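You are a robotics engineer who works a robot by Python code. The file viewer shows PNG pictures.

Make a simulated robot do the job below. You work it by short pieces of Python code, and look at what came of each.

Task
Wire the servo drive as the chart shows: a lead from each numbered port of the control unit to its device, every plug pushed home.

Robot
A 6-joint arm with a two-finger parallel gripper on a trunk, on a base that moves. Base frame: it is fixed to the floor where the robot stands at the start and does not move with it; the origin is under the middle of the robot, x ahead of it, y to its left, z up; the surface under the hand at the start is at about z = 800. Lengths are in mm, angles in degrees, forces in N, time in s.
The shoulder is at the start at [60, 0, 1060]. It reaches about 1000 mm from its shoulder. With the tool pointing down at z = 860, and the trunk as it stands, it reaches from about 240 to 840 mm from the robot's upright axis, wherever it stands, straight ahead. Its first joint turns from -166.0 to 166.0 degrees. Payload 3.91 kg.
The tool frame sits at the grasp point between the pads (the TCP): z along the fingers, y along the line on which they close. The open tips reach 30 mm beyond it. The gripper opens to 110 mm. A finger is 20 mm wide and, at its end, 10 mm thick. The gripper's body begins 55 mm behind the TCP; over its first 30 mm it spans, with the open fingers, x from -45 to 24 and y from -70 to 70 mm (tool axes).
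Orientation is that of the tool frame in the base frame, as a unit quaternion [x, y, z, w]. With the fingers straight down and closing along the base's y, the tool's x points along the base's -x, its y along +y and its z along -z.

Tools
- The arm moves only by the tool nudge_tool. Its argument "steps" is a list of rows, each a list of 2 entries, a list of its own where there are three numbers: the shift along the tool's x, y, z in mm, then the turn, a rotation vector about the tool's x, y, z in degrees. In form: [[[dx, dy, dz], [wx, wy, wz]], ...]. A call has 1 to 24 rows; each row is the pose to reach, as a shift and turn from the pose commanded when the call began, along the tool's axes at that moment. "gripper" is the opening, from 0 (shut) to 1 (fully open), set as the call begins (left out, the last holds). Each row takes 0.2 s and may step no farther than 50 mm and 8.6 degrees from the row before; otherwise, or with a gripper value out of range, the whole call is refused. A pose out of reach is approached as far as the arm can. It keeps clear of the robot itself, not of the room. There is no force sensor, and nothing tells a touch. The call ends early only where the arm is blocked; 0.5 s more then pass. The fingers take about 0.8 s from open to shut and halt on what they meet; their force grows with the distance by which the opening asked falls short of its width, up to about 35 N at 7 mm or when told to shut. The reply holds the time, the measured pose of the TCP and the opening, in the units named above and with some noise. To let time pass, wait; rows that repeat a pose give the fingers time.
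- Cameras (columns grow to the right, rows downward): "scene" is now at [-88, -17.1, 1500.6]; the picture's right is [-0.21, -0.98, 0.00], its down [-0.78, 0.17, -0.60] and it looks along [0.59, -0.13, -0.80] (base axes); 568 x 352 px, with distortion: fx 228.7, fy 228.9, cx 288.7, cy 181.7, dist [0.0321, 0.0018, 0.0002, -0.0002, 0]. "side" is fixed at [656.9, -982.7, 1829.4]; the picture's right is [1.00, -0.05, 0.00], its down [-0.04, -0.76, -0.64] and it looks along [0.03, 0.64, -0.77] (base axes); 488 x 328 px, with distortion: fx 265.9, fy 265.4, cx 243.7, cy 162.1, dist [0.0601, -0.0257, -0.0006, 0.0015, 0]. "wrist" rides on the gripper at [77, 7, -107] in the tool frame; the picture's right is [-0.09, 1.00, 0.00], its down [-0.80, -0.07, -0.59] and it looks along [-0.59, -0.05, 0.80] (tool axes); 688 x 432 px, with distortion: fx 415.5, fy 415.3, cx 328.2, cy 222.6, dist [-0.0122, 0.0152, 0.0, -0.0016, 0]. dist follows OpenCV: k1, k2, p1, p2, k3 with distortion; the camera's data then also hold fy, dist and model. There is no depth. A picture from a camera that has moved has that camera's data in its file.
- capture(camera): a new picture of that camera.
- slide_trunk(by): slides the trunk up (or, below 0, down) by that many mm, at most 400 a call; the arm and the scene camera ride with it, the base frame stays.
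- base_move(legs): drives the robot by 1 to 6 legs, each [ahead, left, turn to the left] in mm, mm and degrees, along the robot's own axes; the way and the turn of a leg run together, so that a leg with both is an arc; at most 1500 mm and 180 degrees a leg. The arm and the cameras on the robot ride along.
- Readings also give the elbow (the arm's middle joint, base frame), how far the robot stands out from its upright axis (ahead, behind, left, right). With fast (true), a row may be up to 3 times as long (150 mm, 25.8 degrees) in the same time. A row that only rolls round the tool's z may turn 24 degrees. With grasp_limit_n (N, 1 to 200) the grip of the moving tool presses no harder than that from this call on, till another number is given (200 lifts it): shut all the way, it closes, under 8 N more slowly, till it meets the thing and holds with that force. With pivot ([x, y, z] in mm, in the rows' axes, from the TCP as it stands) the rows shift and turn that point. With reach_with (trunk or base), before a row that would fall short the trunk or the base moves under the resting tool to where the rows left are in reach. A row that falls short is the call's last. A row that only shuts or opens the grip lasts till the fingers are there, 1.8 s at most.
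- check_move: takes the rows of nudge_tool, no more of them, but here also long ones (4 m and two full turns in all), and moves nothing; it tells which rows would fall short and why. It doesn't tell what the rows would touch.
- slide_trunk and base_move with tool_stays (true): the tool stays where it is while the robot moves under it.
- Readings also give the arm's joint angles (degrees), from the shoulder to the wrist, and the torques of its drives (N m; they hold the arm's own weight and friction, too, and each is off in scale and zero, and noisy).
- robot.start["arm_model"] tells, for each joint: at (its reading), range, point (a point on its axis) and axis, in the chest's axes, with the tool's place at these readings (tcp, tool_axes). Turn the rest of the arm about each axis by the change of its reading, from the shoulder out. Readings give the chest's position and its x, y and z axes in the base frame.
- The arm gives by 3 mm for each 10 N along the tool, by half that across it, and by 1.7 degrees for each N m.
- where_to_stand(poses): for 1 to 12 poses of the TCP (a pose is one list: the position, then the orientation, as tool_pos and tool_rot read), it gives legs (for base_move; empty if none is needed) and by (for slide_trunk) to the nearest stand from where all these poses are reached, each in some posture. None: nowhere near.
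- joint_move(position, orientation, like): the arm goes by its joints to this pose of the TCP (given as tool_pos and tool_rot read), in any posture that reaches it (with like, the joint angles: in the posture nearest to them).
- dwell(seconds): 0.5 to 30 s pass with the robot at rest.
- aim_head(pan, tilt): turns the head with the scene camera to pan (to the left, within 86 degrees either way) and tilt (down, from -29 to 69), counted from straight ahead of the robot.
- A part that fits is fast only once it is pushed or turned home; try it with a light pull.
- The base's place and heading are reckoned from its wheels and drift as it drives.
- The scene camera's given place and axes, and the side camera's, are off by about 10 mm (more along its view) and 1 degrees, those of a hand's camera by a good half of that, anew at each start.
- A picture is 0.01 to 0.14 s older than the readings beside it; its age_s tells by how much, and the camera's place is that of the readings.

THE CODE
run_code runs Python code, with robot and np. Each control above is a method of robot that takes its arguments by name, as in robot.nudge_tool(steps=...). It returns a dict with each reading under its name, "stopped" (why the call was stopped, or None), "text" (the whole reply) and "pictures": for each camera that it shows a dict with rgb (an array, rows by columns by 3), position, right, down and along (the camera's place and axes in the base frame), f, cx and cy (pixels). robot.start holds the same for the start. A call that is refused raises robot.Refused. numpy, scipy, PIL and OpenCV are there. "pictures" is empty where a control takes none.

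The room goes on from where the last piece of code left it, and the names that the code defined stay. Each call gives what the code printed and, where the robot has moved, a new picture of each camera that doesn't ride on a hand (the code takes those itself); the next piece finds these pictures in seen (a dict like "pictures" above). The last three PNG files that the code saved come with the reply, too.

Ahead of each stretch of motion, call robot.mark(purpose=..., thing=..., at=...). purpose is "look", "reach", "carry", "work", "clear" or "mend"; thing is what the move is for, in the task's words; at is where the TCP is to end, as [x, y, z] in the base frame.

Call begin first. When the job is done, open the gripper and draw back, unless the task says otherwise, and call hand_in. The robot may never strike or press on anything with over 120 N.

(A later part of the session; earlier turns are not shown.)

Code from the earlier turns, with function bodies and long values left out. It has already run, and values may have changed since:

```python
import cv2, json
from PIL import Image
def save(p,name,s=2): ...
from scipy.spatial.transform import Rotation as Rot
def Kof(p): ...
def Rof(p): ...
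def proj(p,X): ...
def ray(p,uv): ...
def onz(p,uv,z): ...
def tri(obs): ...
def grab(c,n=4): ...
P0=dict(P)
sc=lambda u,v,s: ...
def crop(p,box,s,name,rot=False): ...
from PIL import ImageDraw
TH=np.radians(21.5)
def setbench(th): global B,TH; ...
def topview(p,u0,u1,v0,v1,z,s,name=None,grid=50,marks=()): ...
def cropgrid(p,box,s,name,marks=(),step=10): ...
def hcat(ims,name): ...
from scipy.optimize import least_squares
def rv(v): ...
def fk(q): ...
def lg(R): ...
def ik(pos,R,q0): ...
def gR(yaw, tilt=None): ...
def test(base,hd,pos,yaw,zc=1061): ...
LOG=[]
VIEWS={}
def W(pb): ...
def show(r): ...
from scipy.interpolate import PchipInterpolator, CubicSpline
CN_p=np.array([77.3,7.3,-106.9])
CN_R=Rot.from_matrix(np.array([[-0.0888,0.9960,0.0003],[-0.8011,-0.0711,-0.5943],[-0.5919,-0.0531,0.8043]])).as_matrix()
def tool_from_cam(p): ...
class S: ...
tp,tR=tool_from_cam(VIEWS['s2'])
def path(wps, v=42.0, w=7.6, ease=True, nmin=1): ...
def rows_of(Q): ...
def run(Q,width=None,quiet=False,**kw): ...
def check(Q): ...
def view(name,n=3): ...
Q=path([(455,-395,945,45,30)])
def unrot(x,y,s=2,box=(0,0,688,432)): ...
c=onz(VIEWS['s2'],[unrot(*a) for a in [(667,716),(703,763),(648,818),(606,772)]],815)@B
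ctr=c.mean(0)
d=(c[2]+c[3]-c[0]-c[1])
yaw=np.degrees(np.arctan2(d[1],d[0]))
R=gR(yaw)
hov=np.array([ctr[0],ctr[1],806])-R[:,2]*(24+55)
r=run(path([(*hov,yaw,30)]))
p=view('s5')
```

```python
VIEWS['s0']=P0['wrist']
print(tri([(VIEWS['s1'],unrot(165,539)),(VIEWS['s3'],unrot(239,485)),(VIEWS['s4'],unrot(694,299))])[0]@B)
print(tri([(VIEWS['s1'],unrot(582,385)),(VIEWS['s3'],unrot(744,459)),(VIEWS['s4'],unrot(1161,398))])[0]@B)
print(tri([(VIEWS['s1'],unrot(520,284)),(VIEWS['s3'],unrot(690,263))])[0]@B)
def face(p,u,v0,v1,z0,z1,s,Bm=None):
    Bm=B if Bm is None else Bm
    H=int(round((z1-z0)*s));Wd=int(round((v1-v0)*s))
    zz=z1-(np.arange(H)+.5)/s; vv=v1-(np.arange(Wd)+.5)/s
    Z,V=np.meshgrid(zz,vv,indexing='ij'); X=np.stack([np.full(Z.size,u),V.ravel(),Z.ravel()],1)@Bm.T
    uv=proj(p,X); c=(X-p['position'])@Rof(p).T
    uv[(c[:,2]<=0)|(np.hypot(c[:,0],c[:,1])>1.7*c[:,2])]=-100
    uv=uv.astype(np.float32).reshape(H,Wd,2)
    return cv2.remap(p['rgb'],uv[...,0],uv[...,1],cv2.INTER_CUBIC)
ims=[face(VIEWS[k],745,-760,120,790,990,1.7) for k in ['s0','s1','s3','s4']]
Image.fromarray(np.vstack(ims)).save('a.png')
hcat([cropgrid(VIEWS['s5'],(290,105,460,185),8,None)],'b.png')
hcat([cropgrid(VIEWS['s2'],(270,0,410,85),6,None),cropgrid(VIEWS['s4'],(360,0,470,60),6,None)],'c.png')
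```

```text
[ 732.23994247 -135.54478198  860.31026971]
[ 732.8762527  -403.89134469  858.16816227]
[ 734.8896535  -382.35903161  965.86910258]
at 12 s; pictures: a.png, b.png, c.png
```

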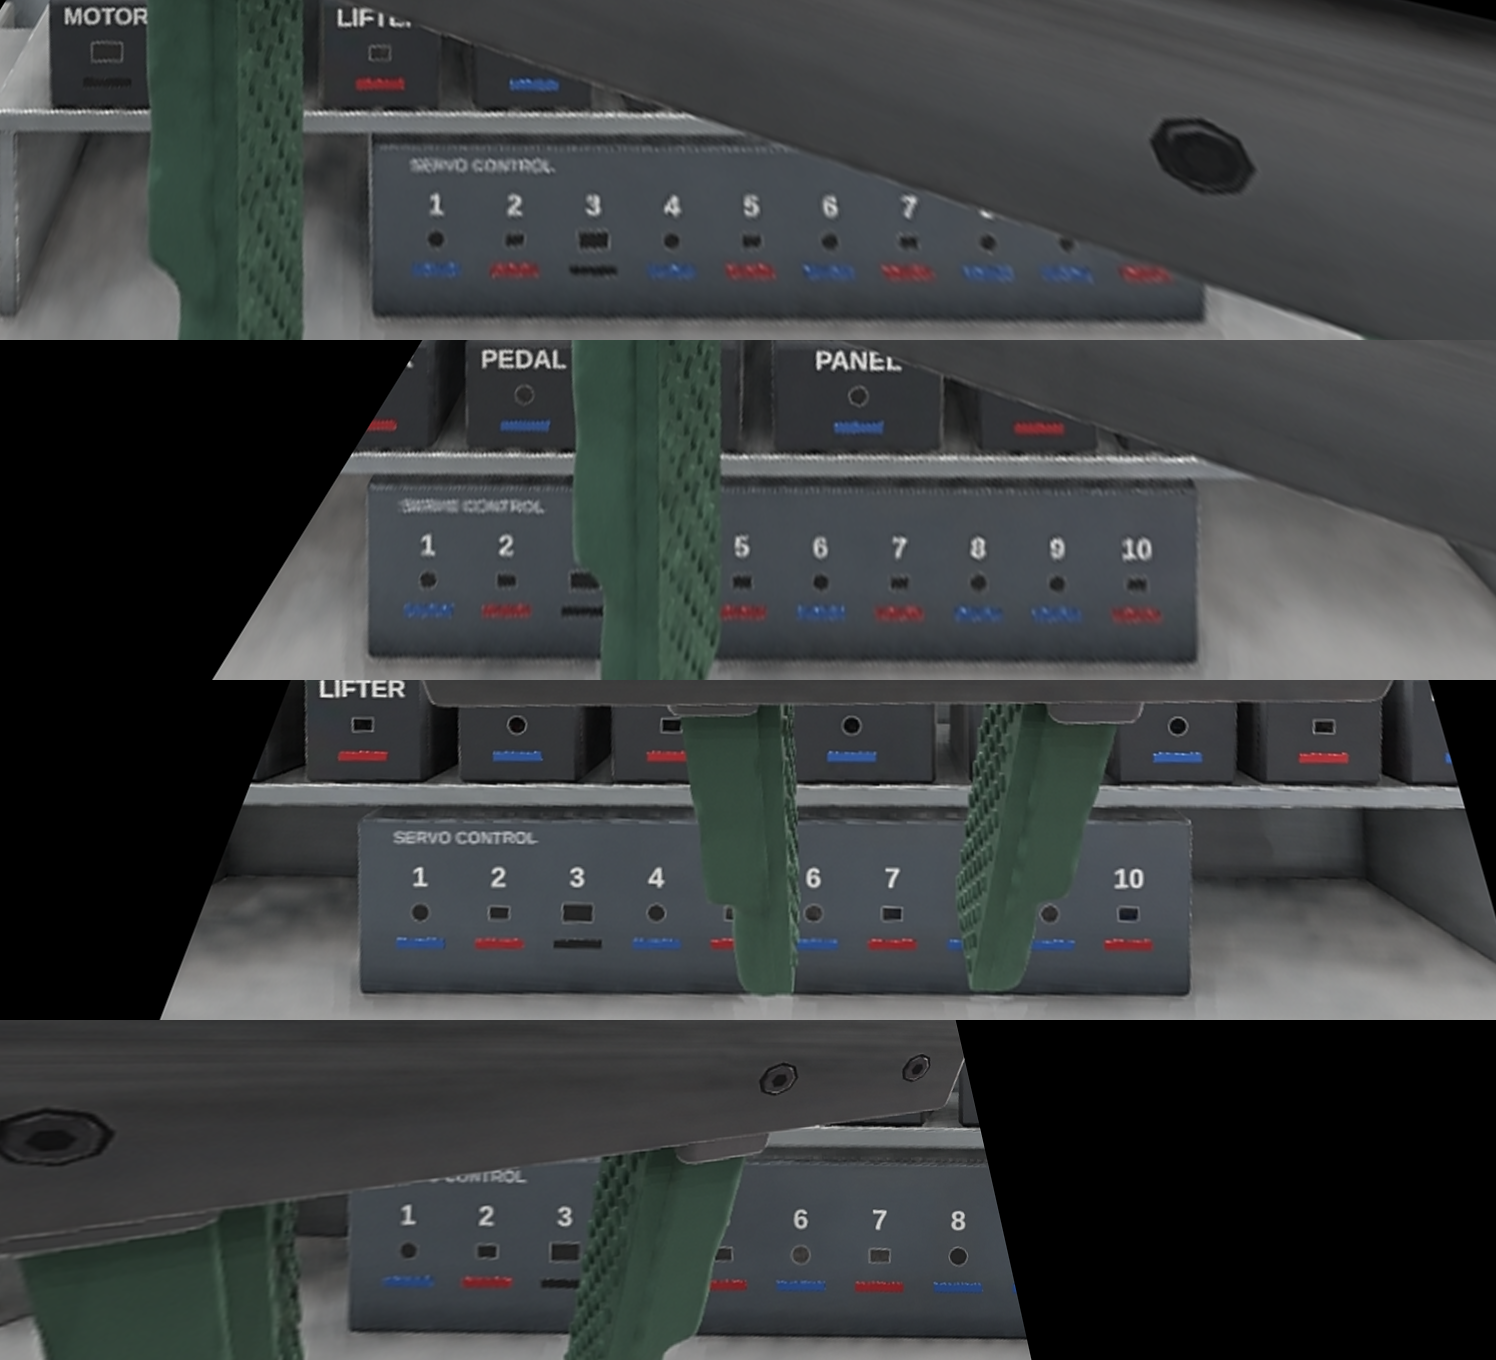

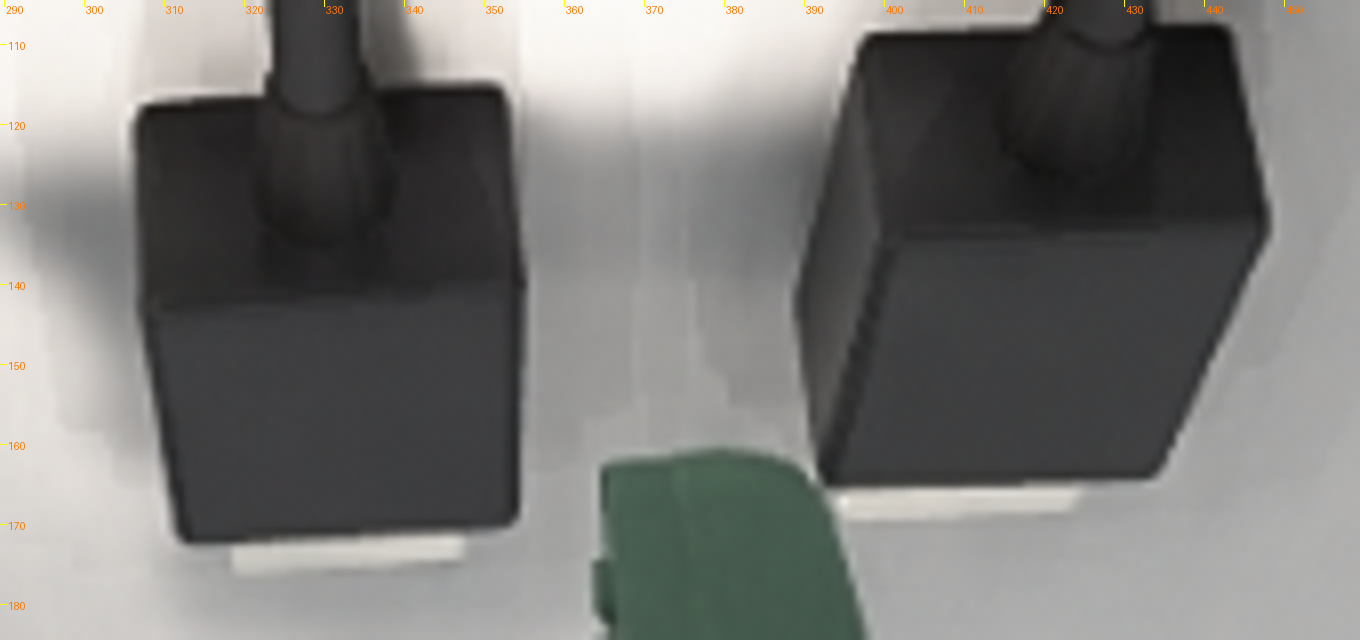

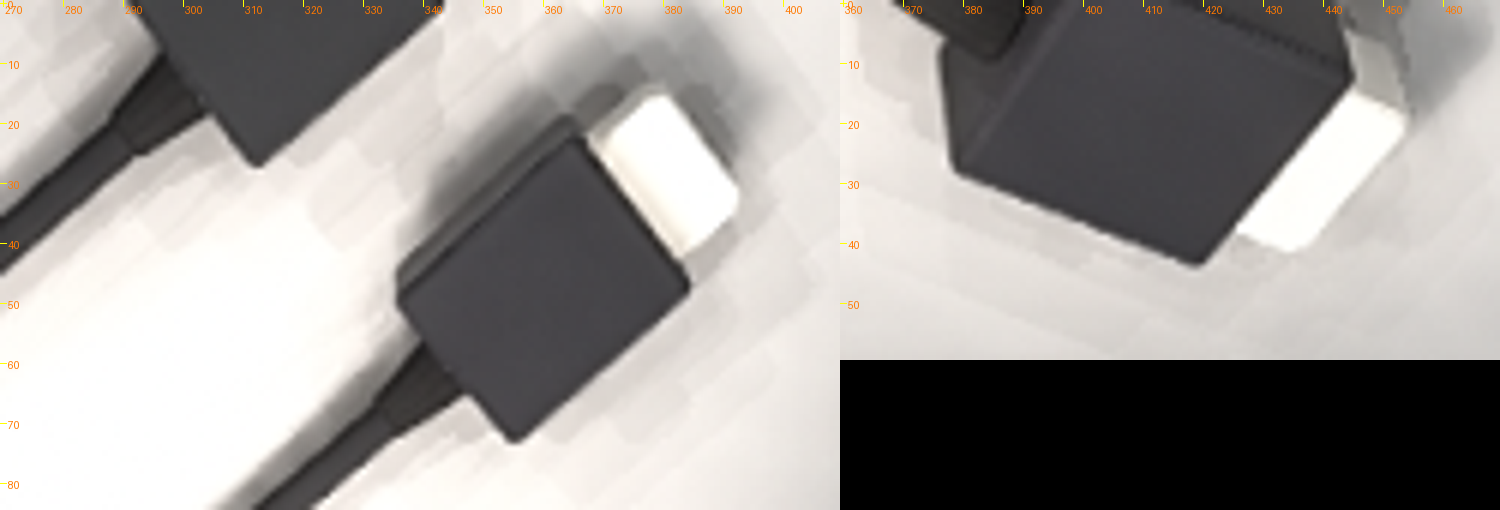

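```python
def symc(p,u,v,z,hw=10,hh=8,srch=2.5,s=8):
    a=face(p,u,v-hw-srch,v+hw+srch,z-hh-srch,z+hh+srch,s).astype(np.float32).mean(2)
    a=cv2.GaussianBlur(a,(0,0),2); k=int(srch*s)
    t=a[k:-k,k:-k][::-1,::-1].copy()
    m=cv2.matchTemplate(a,t,cv2.TM_CCOEFF_NORMED); j,i=np.unravel_index(m.argmax(),m.shape)
    dv=-(i-k)/s/2; dz=-(j-k)/s/2
    return v+dv,z+dz,m.max()
def refine(p,u,v,z,**k):
    for it in range(3): v,z,c=symc(p,u,v,z,**k)
    return proj(p,B@np.array([u,v,z]))[0],c
man={'s0':{1:(436,239),2:(515,240),3:(594,240),4:(672,241),5:(751,241),6:(830,242),7:(909,242),8:(988,243),'MOTOR':(107,52),'LIFTER':(379,53)},
's1':{1:(428,580),2:(506,580),5:(742,582),6:(821,582),7:(900,583),8:(978,583),9:(1057,583),10:(1136,584),'PEDAL':(524,395),'PANEL':(858,396)},
's3':{1:(420,912),2:(499,912),3:(577,913),4:(656,913),6:(814,913),7:(892,913),10:(1128,914),'LIFTER':(362,724),'PEDAL':(516,725),'PANEL':(851,725),'NEEDLE':(1178,726),'LAMP':(1323,727)},
's4':{1:(408,1251),2:(487,1252),3:(565,1252),6:(801,1255),7:(879,1255),8:(958,1256)}}
OBS=[]
for i,k in enumerate(['s0','s1','s3','s4']):
    for n,(x,y) in man[k].items():
        v=120-(x+.5)/1.7; z=990-(y-340*i+.5)/1.7
        uv,c=refine(VIEWS[k],745,v,z,hw=12 if n in(3,'MOTOR') else 9); 
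        if c>0.85: OBS.append((k,n,uv,0.3))
        else: print('skip',k,n,c)
OBS.append(('s2',2,np.array(unrot(46,303)),0.7))
# black plug corners: (along, side(left+), top)
PK=[('s5',(-1,1,1),(355.2,140.0)),('s5',(-1,-1,1),(306.8,143.0)),('s5',(1,1,1),(354.3,169.9)),('s5',(1,-1,1),(311.6,172.6)),('s5',(-1,1,0),(353.2,114.8)),('s5',(-1,-1,0),(306.2,117.5)),
('s2',(-1,1,1),(335.3,49.5)),('s2',(-1,-1,1),(355.2,73.8)),('s2',(1,-1,1),(385.0,47.5)),('s2',(1,1,1),(365.8,21.5)),
('s4',(-1,-1,1),(378.2,28.3)),('s4',(1,-1,1),(419.5,44.3)),('s4',(1,1,1),(445.5,12.6))]
FT=[((1,-54.95),(175.0,176.8)),((-1,-54.95),(189.2,217.0)),((1,54.95),(468.5,154.7)),((-1,54.95),(463.2,200.5)),((1,16.55),(364.4,162.3)),((1,-16.55),unrot(827,523))]
def camof(tp,tR,he):
    Rc=(rv(he[3:6])@CN_R.T)  # columns: cam axes in tool
    R=tR@Rc; q=dict(P0['wrist']); q.pop('rgb'); q['position']=tp+tR@(CN_p+he[:3]); q['right'],q['down'],q['along']=R[:,0],R[:,1],R[:,2]; return q
vk=['s0','s1','s2','s3','s4','s5']; TP={k:tool_from_cam(VIEWS[k]) for k in vk}
dev=['MOTOR','LIFTER','PEDAL','PANEL','NEEDLE','LAMP']
def unpack(x):
    d=dict(he=x[:6],th=x[6],u=x[7],v1=x[8],pit=x[9],z=x[10],ud=x[11],zd=x[12],vd=dict(zip(dev,x[13:19])),k=x[19:26],fw=x[26],fo=x[27],dv=x[28:].reshape(-1,6)); return d
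def res(x,ret=False):
    d=unpack(x); Bm=rv([0,0,d['th']]); cams={}
    for k,e in zip(vk,d['dv']): cams[k]=camof(TP[k][0]+e[:3],rv(e[3:])@TP[k][1],d['he'])
    o=[]
    for k,n,uv,sg in OBS:
        X=[d['u'],d['v1']-(n-1)*d['pit'],d['z']] if isinstance(n,int) else [d['ud'],d['vd'][n],d['zd']]
        o+=list((proj(cams[k],Bm@np.array(X))[0]-uv)/sg)
    ku,kv,ky,L,Wd,H,zt=d['k']
    for k,c,uv in PK:
        X=np.array([ku,kv,zt])+rv([0,0,ky])@np.array([c[0]*L/2,c[1]*Wd/2,c[2]*H])
        o+=list((proj(cams[k],Bm@X)[0]-uv)/0.5)
    c0=camof(np.zeros(3),np.eye(3),d['he'])
    for (sx,y),uv in FT: o+=list((proj(c0,[sx*d['fw'],y+np.sign(y)*d['fo'],30])[0]-uv)/0.6)
    n=len(o)
    o+=list(d['he'][:3]/6)+list(d['he'][3:]/0.012)+[(d['fw']-10)/1,d['fo']/0.7]
    for k,e in zip(vk,d['dv']): o+=list(e[:3]/([3,3,.5] if k=='s0' else .5))+list(e[3:]/([.0015,.0015,.005] if k=='s0' else .0015))
    return np.array(o)
x0=np.r_[np.zeros(6),TH,735,-135,45,858,735,965,[55,-100,-185,-382,-570,-655],[447,-346,1.86,26,22,14,800],10,0,np.zeros(36)]
sol=least_squares(res,x0,x_scale='jac'); D=unpack(sol.x); cov=np.linalg.inv(sol.jac.T@sol.jac); SD=unpack(np.sqrt(np.diag(cov)))
np.set_printoptions(suppress=True,precision=3,linewidth=150)
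for k in D: print(k,D[k],'+-',SD[k] if k!='dv' else '')
print(np.degrees(D['th']),np.round(res(sol.x),1))
```

```text
skip s0 LIFTER 0.79666954
he [ 6.694  2.741 -1.88   0.002  0.007 -0.005] +- [0.447 0.373 0.558 0.001 0.002 0.002]
th 0.3751373116278509 +- 0.0025780742753791614
u 734.2479830999607 +- 1.2830644819821182
v1 -125.47299623642654 +- 1.6398375869079953
pit 45.98026826732782 +- 0.12353774956342671
z 849.6270232440382 +- 0.8928915069369731
ud 733.7473484844622 +- 1.2865842699229808
zd 959.7726183708179 +- 0.7743644968099151
vd {'MOTOR': np.float64(67.35171942254074), 'LIFTER': np.float64(-92.19659765353916), 'PEDAL': np.float64(-182.40837078000658), 'PANEL': np.float64(-377.3992427397654), 'NEEDLE': np.float64(-567.2910502710266), 'LAMP': np.float64(-652.1518607885089)} +- {'MOTOR': np.float64(1.8876744824635474), 'LIFTER': np.float64(1.7455697392074887), 'PEDAL': np.float64(1.5375208024658116), 'PANEL': np.float64(1.433861232521198), 'NEEDLE': np.float64(1.698525767914701), 'LAMP': np.float64(1.921243243044777)}
k [ 441.863 -339.348    1.837   26.939   22.344   14.539  800.053] +- [0.949 1.255 0.005 0.236 0.183 0.285 0.724]
fw 9.79681222675537 +- 0.12208284896299333
fo 0.5615635146800888 +- 0.18870895615076272
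dv [[-2.336  2.193 -0.051  0.     0.     0.002]
 [ 0.035  0.001 -0.094 -0.    -0.     0.   ]
 [ 0.444  0.488  0.074  0.001 -0.001  0.   ]
 [ 0.114  0.208  0.027  0.002  0.001 -0.001]
 [-0.139 -0.631  0.021 -0.001 -0.001  0.   ]
 [-0.389 -0.127  0.023  0.     0.     0.   ]] +- 
21.4937846941598 [-0.   0.   0.1  0.1  0.2 -0.2 -0.3  0.3  0.6 -0.2  0.  -0.  -0.1  0.1 -0.2 -0.1 -0.  -0.1 -0.6 -0.   0.  -0.   0.3  0.   0.1 -0.3  0.3  0.  -0.1
 -0.3 -0.3  0.3  0.3  0.2  0.2  0.  -0.3  0.  -0.6  0.   0.2  0.6  0.2 -0.   0.2 -0.1  0.3 -0.2 -0.1  0.3 -0.  -0.5  0.   0.2 -0.2  0.2  0.2 -0.1
 -0.  -0.3  0.   0.1  0.1 -0.1  0.3 -0.3  0.3 -0.2 -0.2 -0.1 -0.1  0.5 -0.4  0.1  0.1 -0.5 -0.4 -0.1  0.5 -0.2  0.1  0.4  0.4 -0.  -0.5 -0.2  0.4
  0.2 -0.1 -0.2  0.7 -0.   0.8  0.7 -0.7  0.3 -0.3 -0.5 -0.4  0.3  0.7 -0.2 -0.5 -0.4 -0.3  1.8 -0.2  0.6 -0.7 -1.8  0.3  0.5  0.4 -0.9  1.1  0.5
 -0.3  0.1  0.6 -0.4 -0.2  0.8 -0.8  0.7 -0.1  0.1  0.2  0.3  0.1  0.  -0.2 -0.3 -0.   0.2  0.9  1.   0.1  0.4 -0.4  0.3  0.2  0.4  0.1  1.5  0.4
 -0.6 -0.3 -1.3  0.  -0.9 -0.4  0.  -0.8 -0.3  0.   0.   0.2  0.1]
at 12 s; pictures: none, as the robot has not moved
```

```python
HE=D['he'].copy(); ZT=800.05
# keep bench axes at 21.5 deg; express the map in them
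UF=734.2; PORT={n:np.array([UF,D['v1']-(n-1)*46.0,849.8]) for n in range(1,11)}
for n in dev: PORT[n]=np.array([UF,D['vd'][n],959.8])
def cal(p,tp=None,tR=None):
    if tp is None: tp,tR=tool_from_cam(p)
    q=dict(p); c=camof(tp,tR,HE)
    for k in ('position','right','down','along'): q[k]=c[k]
    q['tp']=B.T@tp; q['tR']=B.T@tR; return q
act=B.T@(TP['s5'][0]+D['dv'][5][:3]); off=act-S.p; print('actual-cmd',off)
ku,kv,ky=D['k'][:3]; f=np.array([np.cos(ky),np.sin(ky),0]); yaw=np.degrees(ky)
g=np.array([ku,kv,ZT+32.8])-f*13.7-off; print(g,yaw)
z=gR(yaw)[:,2]
r=run(path([(*(g-z*22),yaw,30),(*g,yaw,30)],v=18),width=29.5)
p=view('k1_open')
r=run([(*g,yaw,30)],width=0)
p2=view('k1_shut')
hcat([cropgrid(p,(260,110,400,260),5,None),cropgrid(p2,(260,110,400,260),5,None)],'a.png')
```

```text
actual-cmd [0.363 0.026 0.783]
[ 445.099 -352.593  832.067] 105.23404437534458
t 12.8 pos [ 445.8 -350.3  833.6] yaw 105.3 tilt 30.1 w 30.0 q [-4.4, 29.8, 0.0, 92.3, 25.8, 76.8, -132.6] stop None
k1_open cam-derived minus cmd [1.73 1.05 1.65] [0.16 0.28 0.1 ]
t 13.6 pos [ 445.1 -350.4  832.5] yaw 105.3 tilt 29.9 w 21.7 q [-4.5, 29.6, 0.0, 92.5, 25.7, 76.5, -132.6] stop None
k1_shut cam-derived minus cmd [1.47 1.56 1.52] [-0.01  0.09  0.12]
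at 14 s; pictures: scene, side, a.png
```

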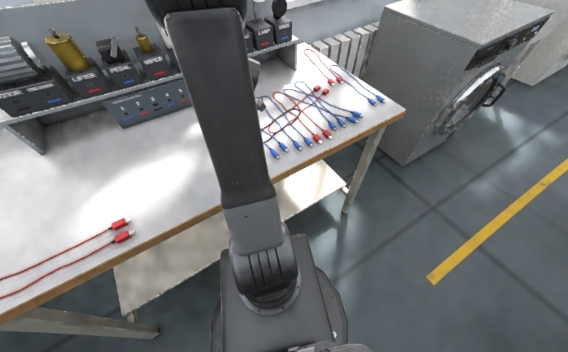

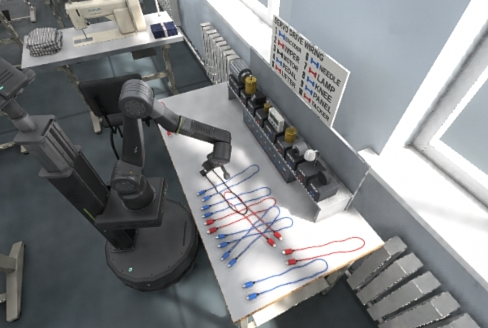

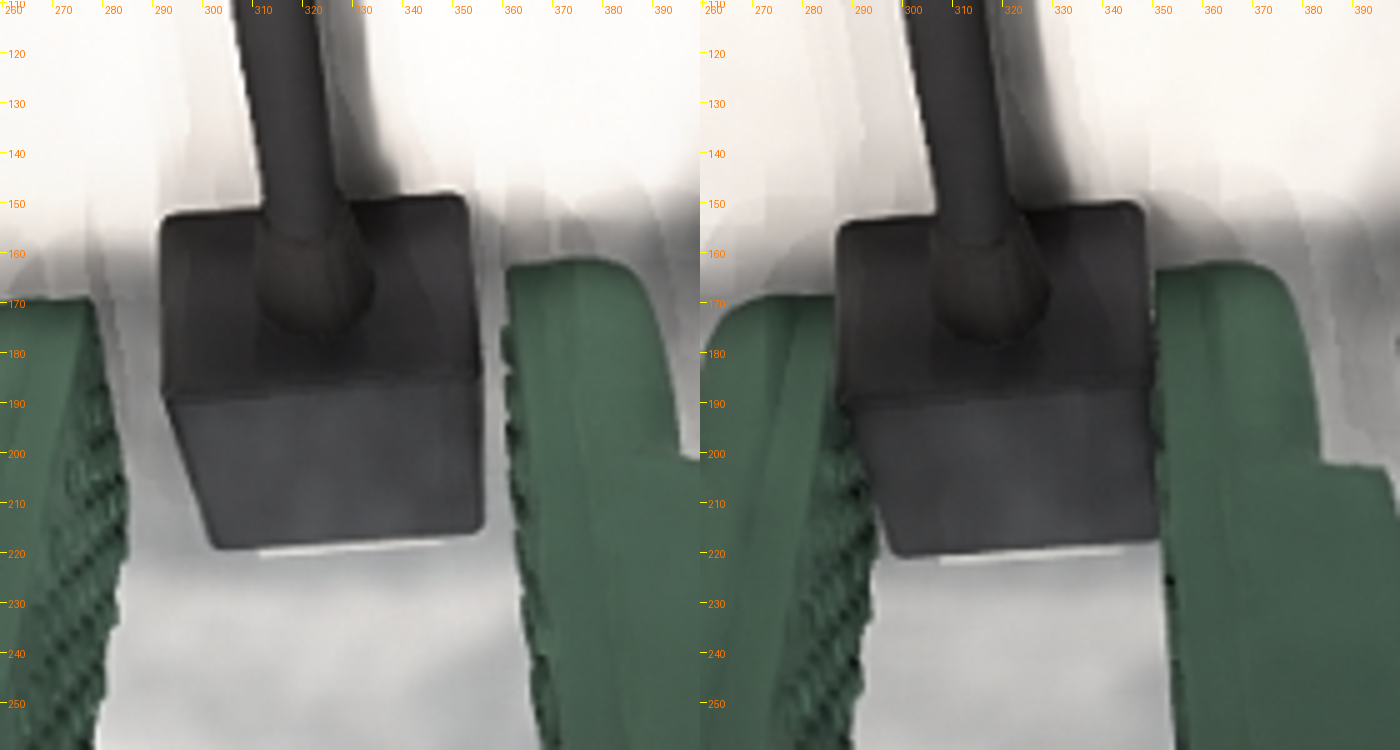

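```python
from scipy.ndimage import map_coordinates
DIM={'k':dict(t='box',L=26.,W=22.,H=14.,Lt=12.,Wt=16.,Ht=8.),'r':dict(t='box',L=26.,W=16.,H=12.,Lt=12.,Wt=9.,Ht=6.),'b':dict(t='cyl',L=26.,W=16.,H=16.,Lt=12.,Wt=8.,Ht=8.)}
def box_edges(x0,x1,Wd,H,c,n=7):
    lo=np.array([x0,-Wd/2,-H/2]);hi=np.array([x1,Wd/2,H/2]); out=[]
    for ax in range(3):
        a,b=[i for i in range(3) if i!=ax]
        for sa in(0,1):
            for sb in(0,1):
                va=c[a]>hi[a] if sa else c[a]<lo[a]; vb=c[b]>hi[b] if sb else c[b]<lo[b]
                if not(va or vb): continue
                for t in np.linspace(.15,.85,n): out.append((ax,a,b,sa,sb,t,va and vb))
    return out
def inside_box(Pn,lo,hi): return np.all((Pn>lo+.15)&(Pn<hi-.15),axis=-1)
def model_pts(dm,c,sel=None):
    # points and tangents of visible edges in the plug frame; c = camera in plug frame
    Pn=[];Tn=[];Wt=[]
    parts=[(-dm['L'],0,dm['W'],dm['H'],7),(0,dm['Lt'],dm['Wt'],dm['Ht'],5)]
    if sel is None:
        sel=[]
        for i,(x0,x1,Wd,H,n) in enumerate(parts):
            if dm['t']=='box': sel+=[(i,)+e for e in box_edges(x0,x1,Wd,H,c,n) if not(i==1 and e[0]!=0 and e[4]==0 and e[2]==0) and not(i==1 and e[0]!=0 and e[1]==0 and e[3]==0)]
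            else:
                sel+=[(i,'s',sg,t) for sg in(-1,1) for t in np.linspace(.1,.9,n)]
                for end in((0,1) if i==0 else (1,)):
                    for a in np.arange(0,360,15 if i==0 else 30):
                        nrm=np.array([0,np.cos(np.radians(a)),np.sin(np.radians(a))]); X=np.array([(x0,x1)[end],0,0])+nrm*Wd/2; dd=(c-X)/np.linalg.norm(c-X)
                        vs=nrm@dd>0.05; vf=(dd[0]*(1 if end else -1))>0.05
                        if vs or vf: sel.append((i,'c',end,a,vs and vf))
    for e in sel:
        x0,x1,Wd,H,n=parts[e[0]]
        if dm['t']=='box':
            _,ax,a,b,sa,sb,t,crease=e; lo=np.array([x0,-Wd/2,-H/2]);hi=np.array([x1,Wd/2,H/2]); X=np.zeros(3); X[ax]=lo[ax]+t*(hi[ax]-lo[ax]); X[a]=(lo,hi)[sa][a]; X[b]=(lo,hi)[sb][b]; T_=np.eye(3)[ax]; w=.4 if crease else 1
        elif e[1]=='s':
            rho=np.hypot(c[1],c[2]); a=np.arctan2(c[2],c[1])+e[2]*np.arccos(min(1,Wd/2/rho)); X=np.array([x0+e[3]*(x1-x0),Wd/2*np.cos(a),Wd/2*np.sin(a)]);T_=np.array([1.,0,0]);w=1
        else:
            a=np.radians(e[3]); X=np.array([(x0,x1)[e[2]],Wd/2*np.cos(a),Wd/2*np.sin(a)]); T_=np.array([0,-np.sin(a),np.cos(a)]); w=.4 if e[4] else 1
        Pn.append(X);Tn.append(T_);Wt.append(w)
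    return np.array(Pn),np.array(Tn),np.array(Wt),sel
def visible(dm,Pn,c):
    d=c-Pn; d/=np.linalg.norm(d,axis=1)[:,None]; Q=Pn[:,None]+d[:,None]*np.arange(.8,60,.7)[None,:,None]
    x=Q[...,0]; rr=np.hypot(Q[...,1],Q[...,2])
    if dm['t']=='box': h=inside_box(Q,np.array([-dm['L'],-dm['W']/2,-dm['H']/2]),np.array([0,dm['W']/2,dm['H']/2]))|inside_box(Q,np.array([0,-dm['Wt']/2,-dm['Ht']/2]),np.array([dm['Lt'],dm['Wt']/2,dm['Ht']/2]))
    else: h=((x>-dm['L']+.1)&(x<-.1)&(rr<dm['W']/2-.2))|((x>0)&(x<dm['Lt']-.1)&(rr<dm['Wt']/2-.2))
    h|=(x<-dm['L'])&(x>-dm['L']-12)&(rr<4.6); h|=(x<-dm['L'])&(rr<4)
    return ~h.any(1)
def prep(p):
    if 'f32' not in p: p['f32']=cv2.GaussianBlur(np.sqrt(p['rgb'].astype(np.float32)*255+100),(0,0),.6)
    return p['f32']
def search(p,uv,n,k):
    im=prep(p); t=np.arange(-k-.5,k+.51,.25); tg=np.stack([-n[:,1],n[:,0]],1); prof=0
    for o in(-1,0,1):
        Q=uv[:,None]+n[:,None]*t[None,:,None]+tg[:,None]*o
        prof=prof+cv2.remap(im,Q[...,0].astype(np.float32),Q[...,1].astype(np.float32),cv2.INTER_CUBIC,borderMode=cv2.BORDER_REPLICATE)/3
    g=np.linalg.norm(prof[:,4:]-prof[:,:-4],axis=2); tt=t[2:-2]
    pk=np.zeros_like(g); pk[:,1:-1]=g[:,1:-1]*((g[:,1:-1]>=g[:,2:])&(g[:,1:-1]>=g[:,:-2]))
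    i=np.clip((np.sqrt(pk)*np.exp(-.5*(tt/(.7*k))**2)).argmax(1),1,g.shape[1]-2); a=np.arange(len(i))
    den=g[a,i-1]-2*g[a,i]+g[a,i+1]; dl=np.clip(.5*(g[a,i-1]-g[a,i+1])/np.where(np.abs(den)<1e-6,-1e-6,den),-1,1)
    return tt[i]+dl*.25,pk[a,i]
def isgreen(p,uv):
    if 'grn' not in p:
        a=cv2.GaussianBlur(p['rgb'].astype(np.float32),(0,0),1); m=(a[...,1]>1.15*a[...,0]+2)&(a[...,1]>1.06*a[...,2]+1); p['grn']=cv2.erode(m.astype(np.uint8),np.ones((5,5),np.uint8))
    i=np.clip(np.round(uv).astype(int),0,[687,431]); return p['grn'][i[:,1],i[:,0]]>0
def edgefit(items,fn,x0,prior,ks=(5,3,2,1.5,1.5)):
    # items: views; fn(x,i)->(dims, origin, axes, cam) in one frame
    x=np.array(x0,float); prior=np.array(prior,float)
    for k in ks:
        M=[]
        for i,p in enumerate(items):
            dm,o,R,cam=fn(x,i); c=R.T@(cam['position']-o); Pn,Tn,w,sel=model_pts(dm,c); uv=proj(cam,o+Pn@R.T); tg=proj(cam,o+(Pn+.3*Tn)@R.T)-uv
            tg/=np.linalg.norm(tg,axis=1)[:,None]+1e-9; n=np.stack([tg[:,1],-tg[:,0]],1)
            ok=visible(dm,Pn,c)&(uv[:,0]>2)&(uv[:,0]<685)&(uv[:,1]>2)&(uv[:,1]<300)&~isgreen(p,uv)
            t,g=search(p,uv,n,k); ok&=g>1.5
            M.append(([s for s,a in zip(sel,ok) if a],(uv+n*t[:,None])[ok],n[ok],(w*np.minimum(1,g/8))[ok]))
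        def rs(x_):
            o_=[]
            for i,(sel,q,n,w) in enumerate(M):
                if not len(sel): continue
                dm,o,R,cam=fn(x_,i); Pn=model_pts(dm,R.T@(cam['position']-o),sel)[0]; o_.append(((proj(cam,o+Pn@R.T)-q)*n).sum(1)*w/.5)
            return np.concatenate(o_)
        wr=np.ones_like(rs(x))
        for it in range(3):
            r0=rs(x); J=np.stack([(rs(x+np.eye(len(x))[j]*prior[j]*1e-3)-r0)/1e-3 for j in range(len(x))],1)
            wr=1/(1+(r0/max(1.,k*.6))**2); A=J.T@(J*wr[:,None])+np.eye(len(x)); x=x-prior*np.linalg.solve(A,J.T@(wr*r0)+(x-x0)/prior)
    r0=rs(x); return x,dict(n=len(r0),med=float(np.median(np.abs(r0))*.5),sd=prior*np.sqrt(np.diag(np.linalg.inv(A))))
def overlay(p,dm,o,R,cam,s=6,hw=55,hh=50,rot=True):
    c=R.T@(cam['position']-o); Pn=model_pts(dm,c)[0]; uv=proj(cam,o+Pn@R.T)[visible(dm,Pn,c)]; m=np.round(proj(cam,o+R@np.array([-10.,0,0]))[0]).astype(int)
    box=(m[0]-hw,m[1]-hh,m[0]+hw,m[1]+hh); a=(255*(p['rgb']/255.)**.7).astype(np.uint8); im=Image.fromarray(a).crop(box).resize((2*hw*s,2*hh*s),Image.BICUBIC); d=ImageDraw.Draw(im)
    for q in uv:
        x=(q[0]-box[0]+.5)*s;y=(q[1]-box[1]+.5)*s; d.ellipse([x-1.3,y-1.3,x+1.3,y+1.3],fill=(255,255,0))
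    return im.rotate(180) if rot else im
its=[cal(VIEWS[k]) for k in ['s2','s4','s5','k1_open']]
def fn(x,i):
    dm=dict(t='box',L=x[3],W=x[4],H=x[5],Lt=x[6],Wt=x[7],Ht=x[8]); cam=dict(its[i]); cam['position']=cam['position']+x[9+3*i:12+3*i]
    return dm,B@np.array([x[0],x[1],ZT+x[5]/2]),B@rv([0,0,x[2]]),cam
x0=np.r_[ku+13.2*np.cos(ky),kv+13.2*np.sin(ky),ky,26.5,22,14.3,11,16,8,np.zeros(12)]
x,info=edgefit(its,fn,x0,np.r_[3,3,.1,2,1,1,3,2,2,np.ones(12)*.6]); print(x,info)
hcat([overlay(its[i],*fn(x,i),s=4,hw=48) for i in range(4)],'a.png')
```

```text
[ 438.272 -326.497    1.833   26.743   22.33    14.987    9.812   16.07     8.178    0.552    0.572    0.048   -0.144   -0.593   -0.042   -0.529
   -0.21     0.247    0.127    0.229   -0.615] {'n': 253, 'med': 0.17522122918049332, 'sd': array([0.308, 0.384, 0.003, 0.132, 0.072, 0.134, 0.131, 0.147, 0.232, 0.338, 0.361, 0.548, 0.326, 0.423, 0.428, 0.36 , 0.398, 0.335, 0.345, 0.389,
       0.261])}
at 14 s; pictures: a.png
```

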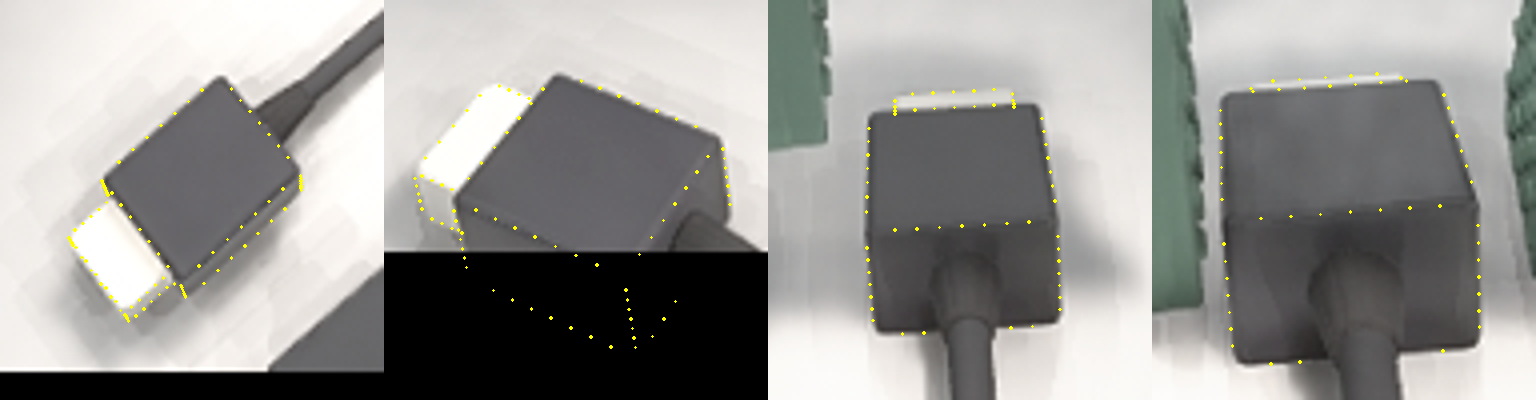

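```python
DIM['k']=dict(t='box',L=26.75,W=22.3,H=15.0,Lt=9.9,Wt=16.05,Ht=8.15)
# hand frame H: origin TCP, x forward (level), y left, z up when tilt = 30
RH=gR(0).T   # columns: H axes in tool frame
def camH(): 
    c=camof(np.zeros(3),gR(0),HE); return c
CH=camH()
def eul(y,p_,r_): return rv([0,0,np.radians(y)])@rv([0,np.radians(p_),0])@rv([np.radians(r_),0,0])
def inhand(p,kind,x0,prior=(2,.5,1.5,1.5,4,1.5),ks=(6,4,2,1.5,1.5)):
    fn=lambda x,i:(DIM[kind],x[:3],eul(*x[3:6]),CH)
    x,info=edgefit([p],fn,np.array(x0,float),prior,ks); tip=x[:3]+eul(*x[3:6])@np.array([DIM[kind]['Lt'],0,0])
    print('inhand',np.round(x,2),'tip',np.round(tip,2),'n',info['n'],'med %.2f'%info['med'],'sd',np.round(info['sd'],2))
    return x,overlay(p,*fn(x,0))
pc=cal(VIEWS['k1_shut']); print(pc['tp'])
xh,im1=inhand(VIEWS['k1_shut'],'k',[27,0,ZT+7.5-pc['tp'][2],0,0,0])
robot.mark(purpose='carry',thing='black lead, first plug to port 3',at=W(PORT[3]+[-27,0,26]))
pre=PORT[3]-xh[:3]+[-10-25,0,0]
Q=path([(S.p[0]+8,S.p[1]+8,880,S.yaw-8,30),(560,-270,915,45,30),(pre[0]-30,pre[1],pre[2]+5,3,30),(*pre,0,30)]); print(len(Q))
run(Q); p=view('k1_pre',6)
xh2,im2=inhand(p,'k',xh)
hcat([im1,im2],'b.png'); crop(p,(0,0,688,432),2,'a.png',True)
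```

```text
[ 446.57  -351.028  833.584]
inhand [ 25.03  -0.43 -25.1   -1.56   2.34  -1.29] tip [ 34.92  -0.69 -25.51] n 51 med 0.41 sd [0.47 0.13 0.24 0.29 0.32 0.54]
16
t 17.4 pos [ 675.  -213.1  873.8] yaw 0.2 tilt 30.0 w 21.7 q [-34.8, 33.4, 0.0, 85.1, -11.9, 32.7, 21.4] stop None
k1_pre cam-derived minus cmd [ 1.12  2.11 -1.36] [-0.01  0.16 -0.18]
inhand [ 26.34  -0.66 -26.05  -1.46   2.41  -1.35] tip [ 36.22  -0.91 -26.47] n 50 med 0.23 sd [0.45 0.14 0.23 0.33 0.29 0.59]
at 18 s; pictures: scene, side, b.png, a.png
```

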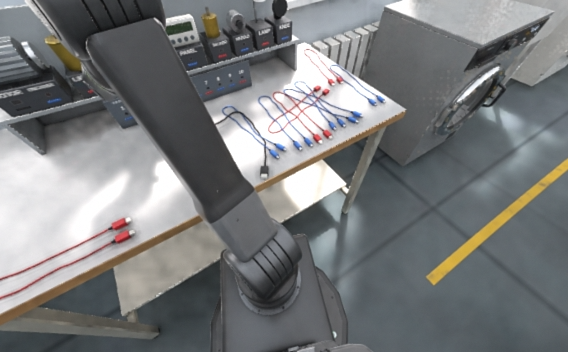

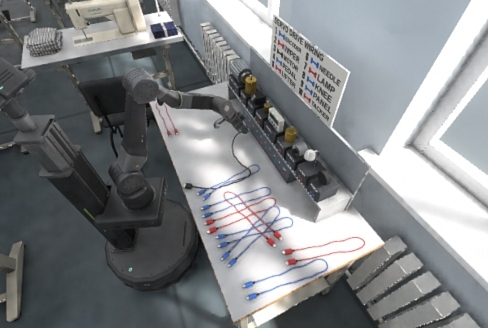

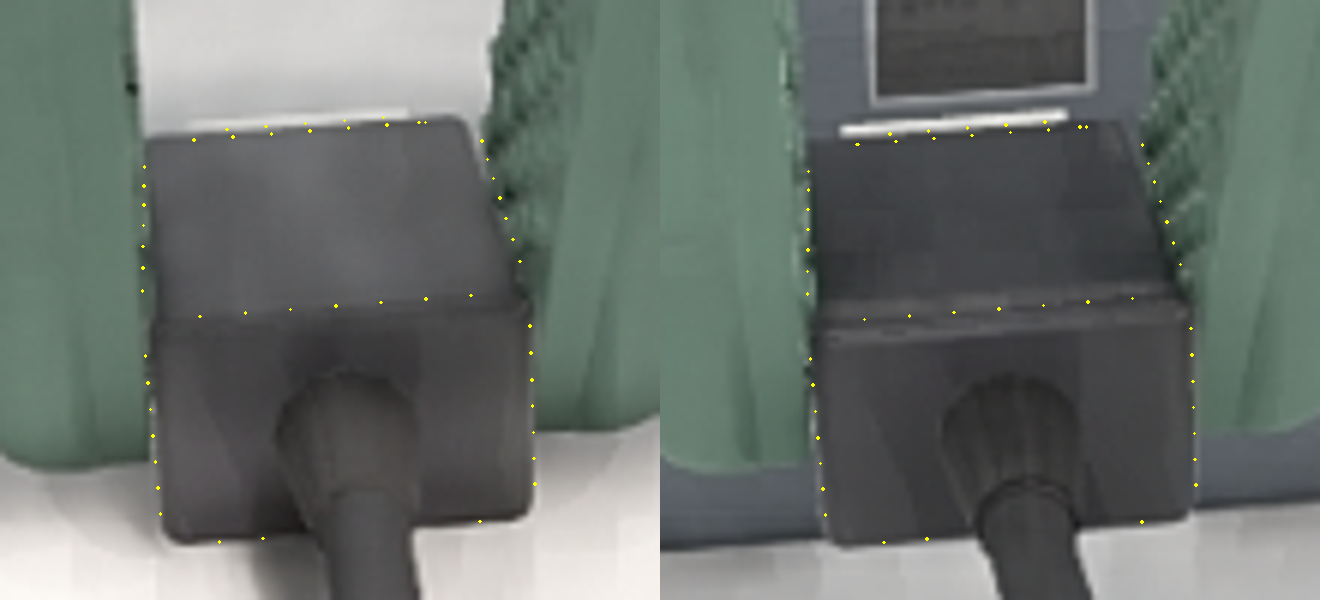

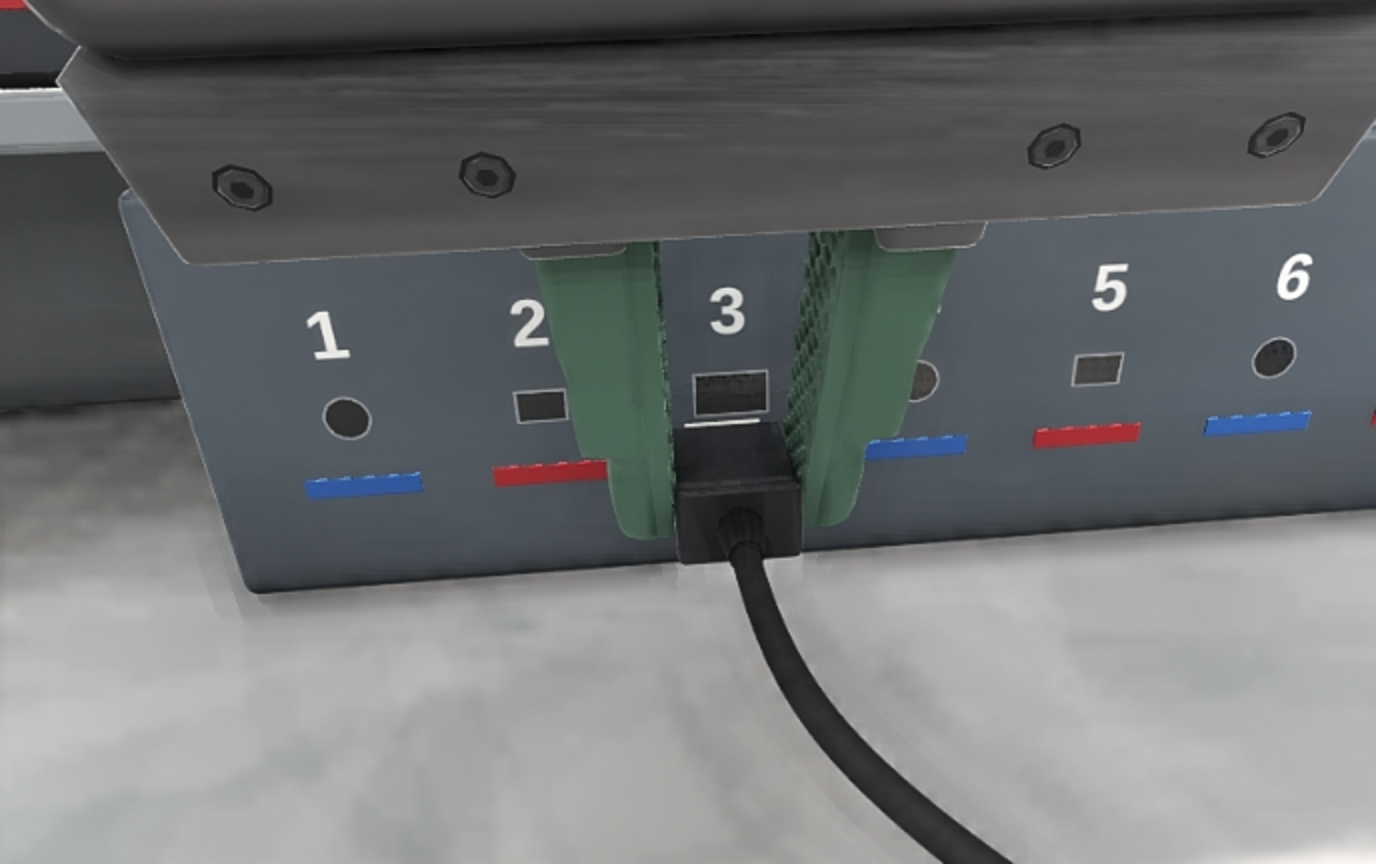

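```python
KIND={1:'b',2:'r',3:'k',4:'b',5:'r',6:'b',7:'r',8:'b',9:'b',10:'r','MOTOR':'k','ENCODER':'b','LIFTER':'r','PEDAL':'b','WIPER':'r','PANEL':'b','TACKER':'r','NEEDLE':'b','LAMP':'r','KNEE':'b'}
pc=cal(VIEWS['k1_pre'])
ims=[Image.fromarray(face(pc,UF,PORT[n][1]-16,PORT[n][1]+16,826,882,12)) for n in (1,3,5,6)]
for im in ims:
    d=ImageDraw.Draw(im)
    for t in range(-15,16): d.line([(192+12*t,0),(192+12*t,10 if t%5==0 else 4)],fill=(255,255,0))
    for t in range(-20,30): y=(882-849.8-t)*12; d.line([(0,y),(10 if t%5==0 else 4,y)],fill=(255,255,0))
hcat(ims,'a.png')
# plug pose in the hand from the joint fit (fingers still open)
o=B@np.array([x[0],x[1],ZT+x[5]/2]); po=cal(VIEWS['k1_open']); tp=B@po['tp']+x[18:21]
print('open pose in H',gR(0)@(B@po['tR']).T@(o-tp), np.degrees(lg(gR(0)@po['tR'].T@rv([0,0,x[2]]))))
topview(seen['scene'],230,800,-1000,200,806,1.3,'b.png');
```

```text
open pose in H [ 26.21    1.767 -25.665] [-0.229  0.223 -0.3  ]
at 18 s; pictures: a.png, b.png
```

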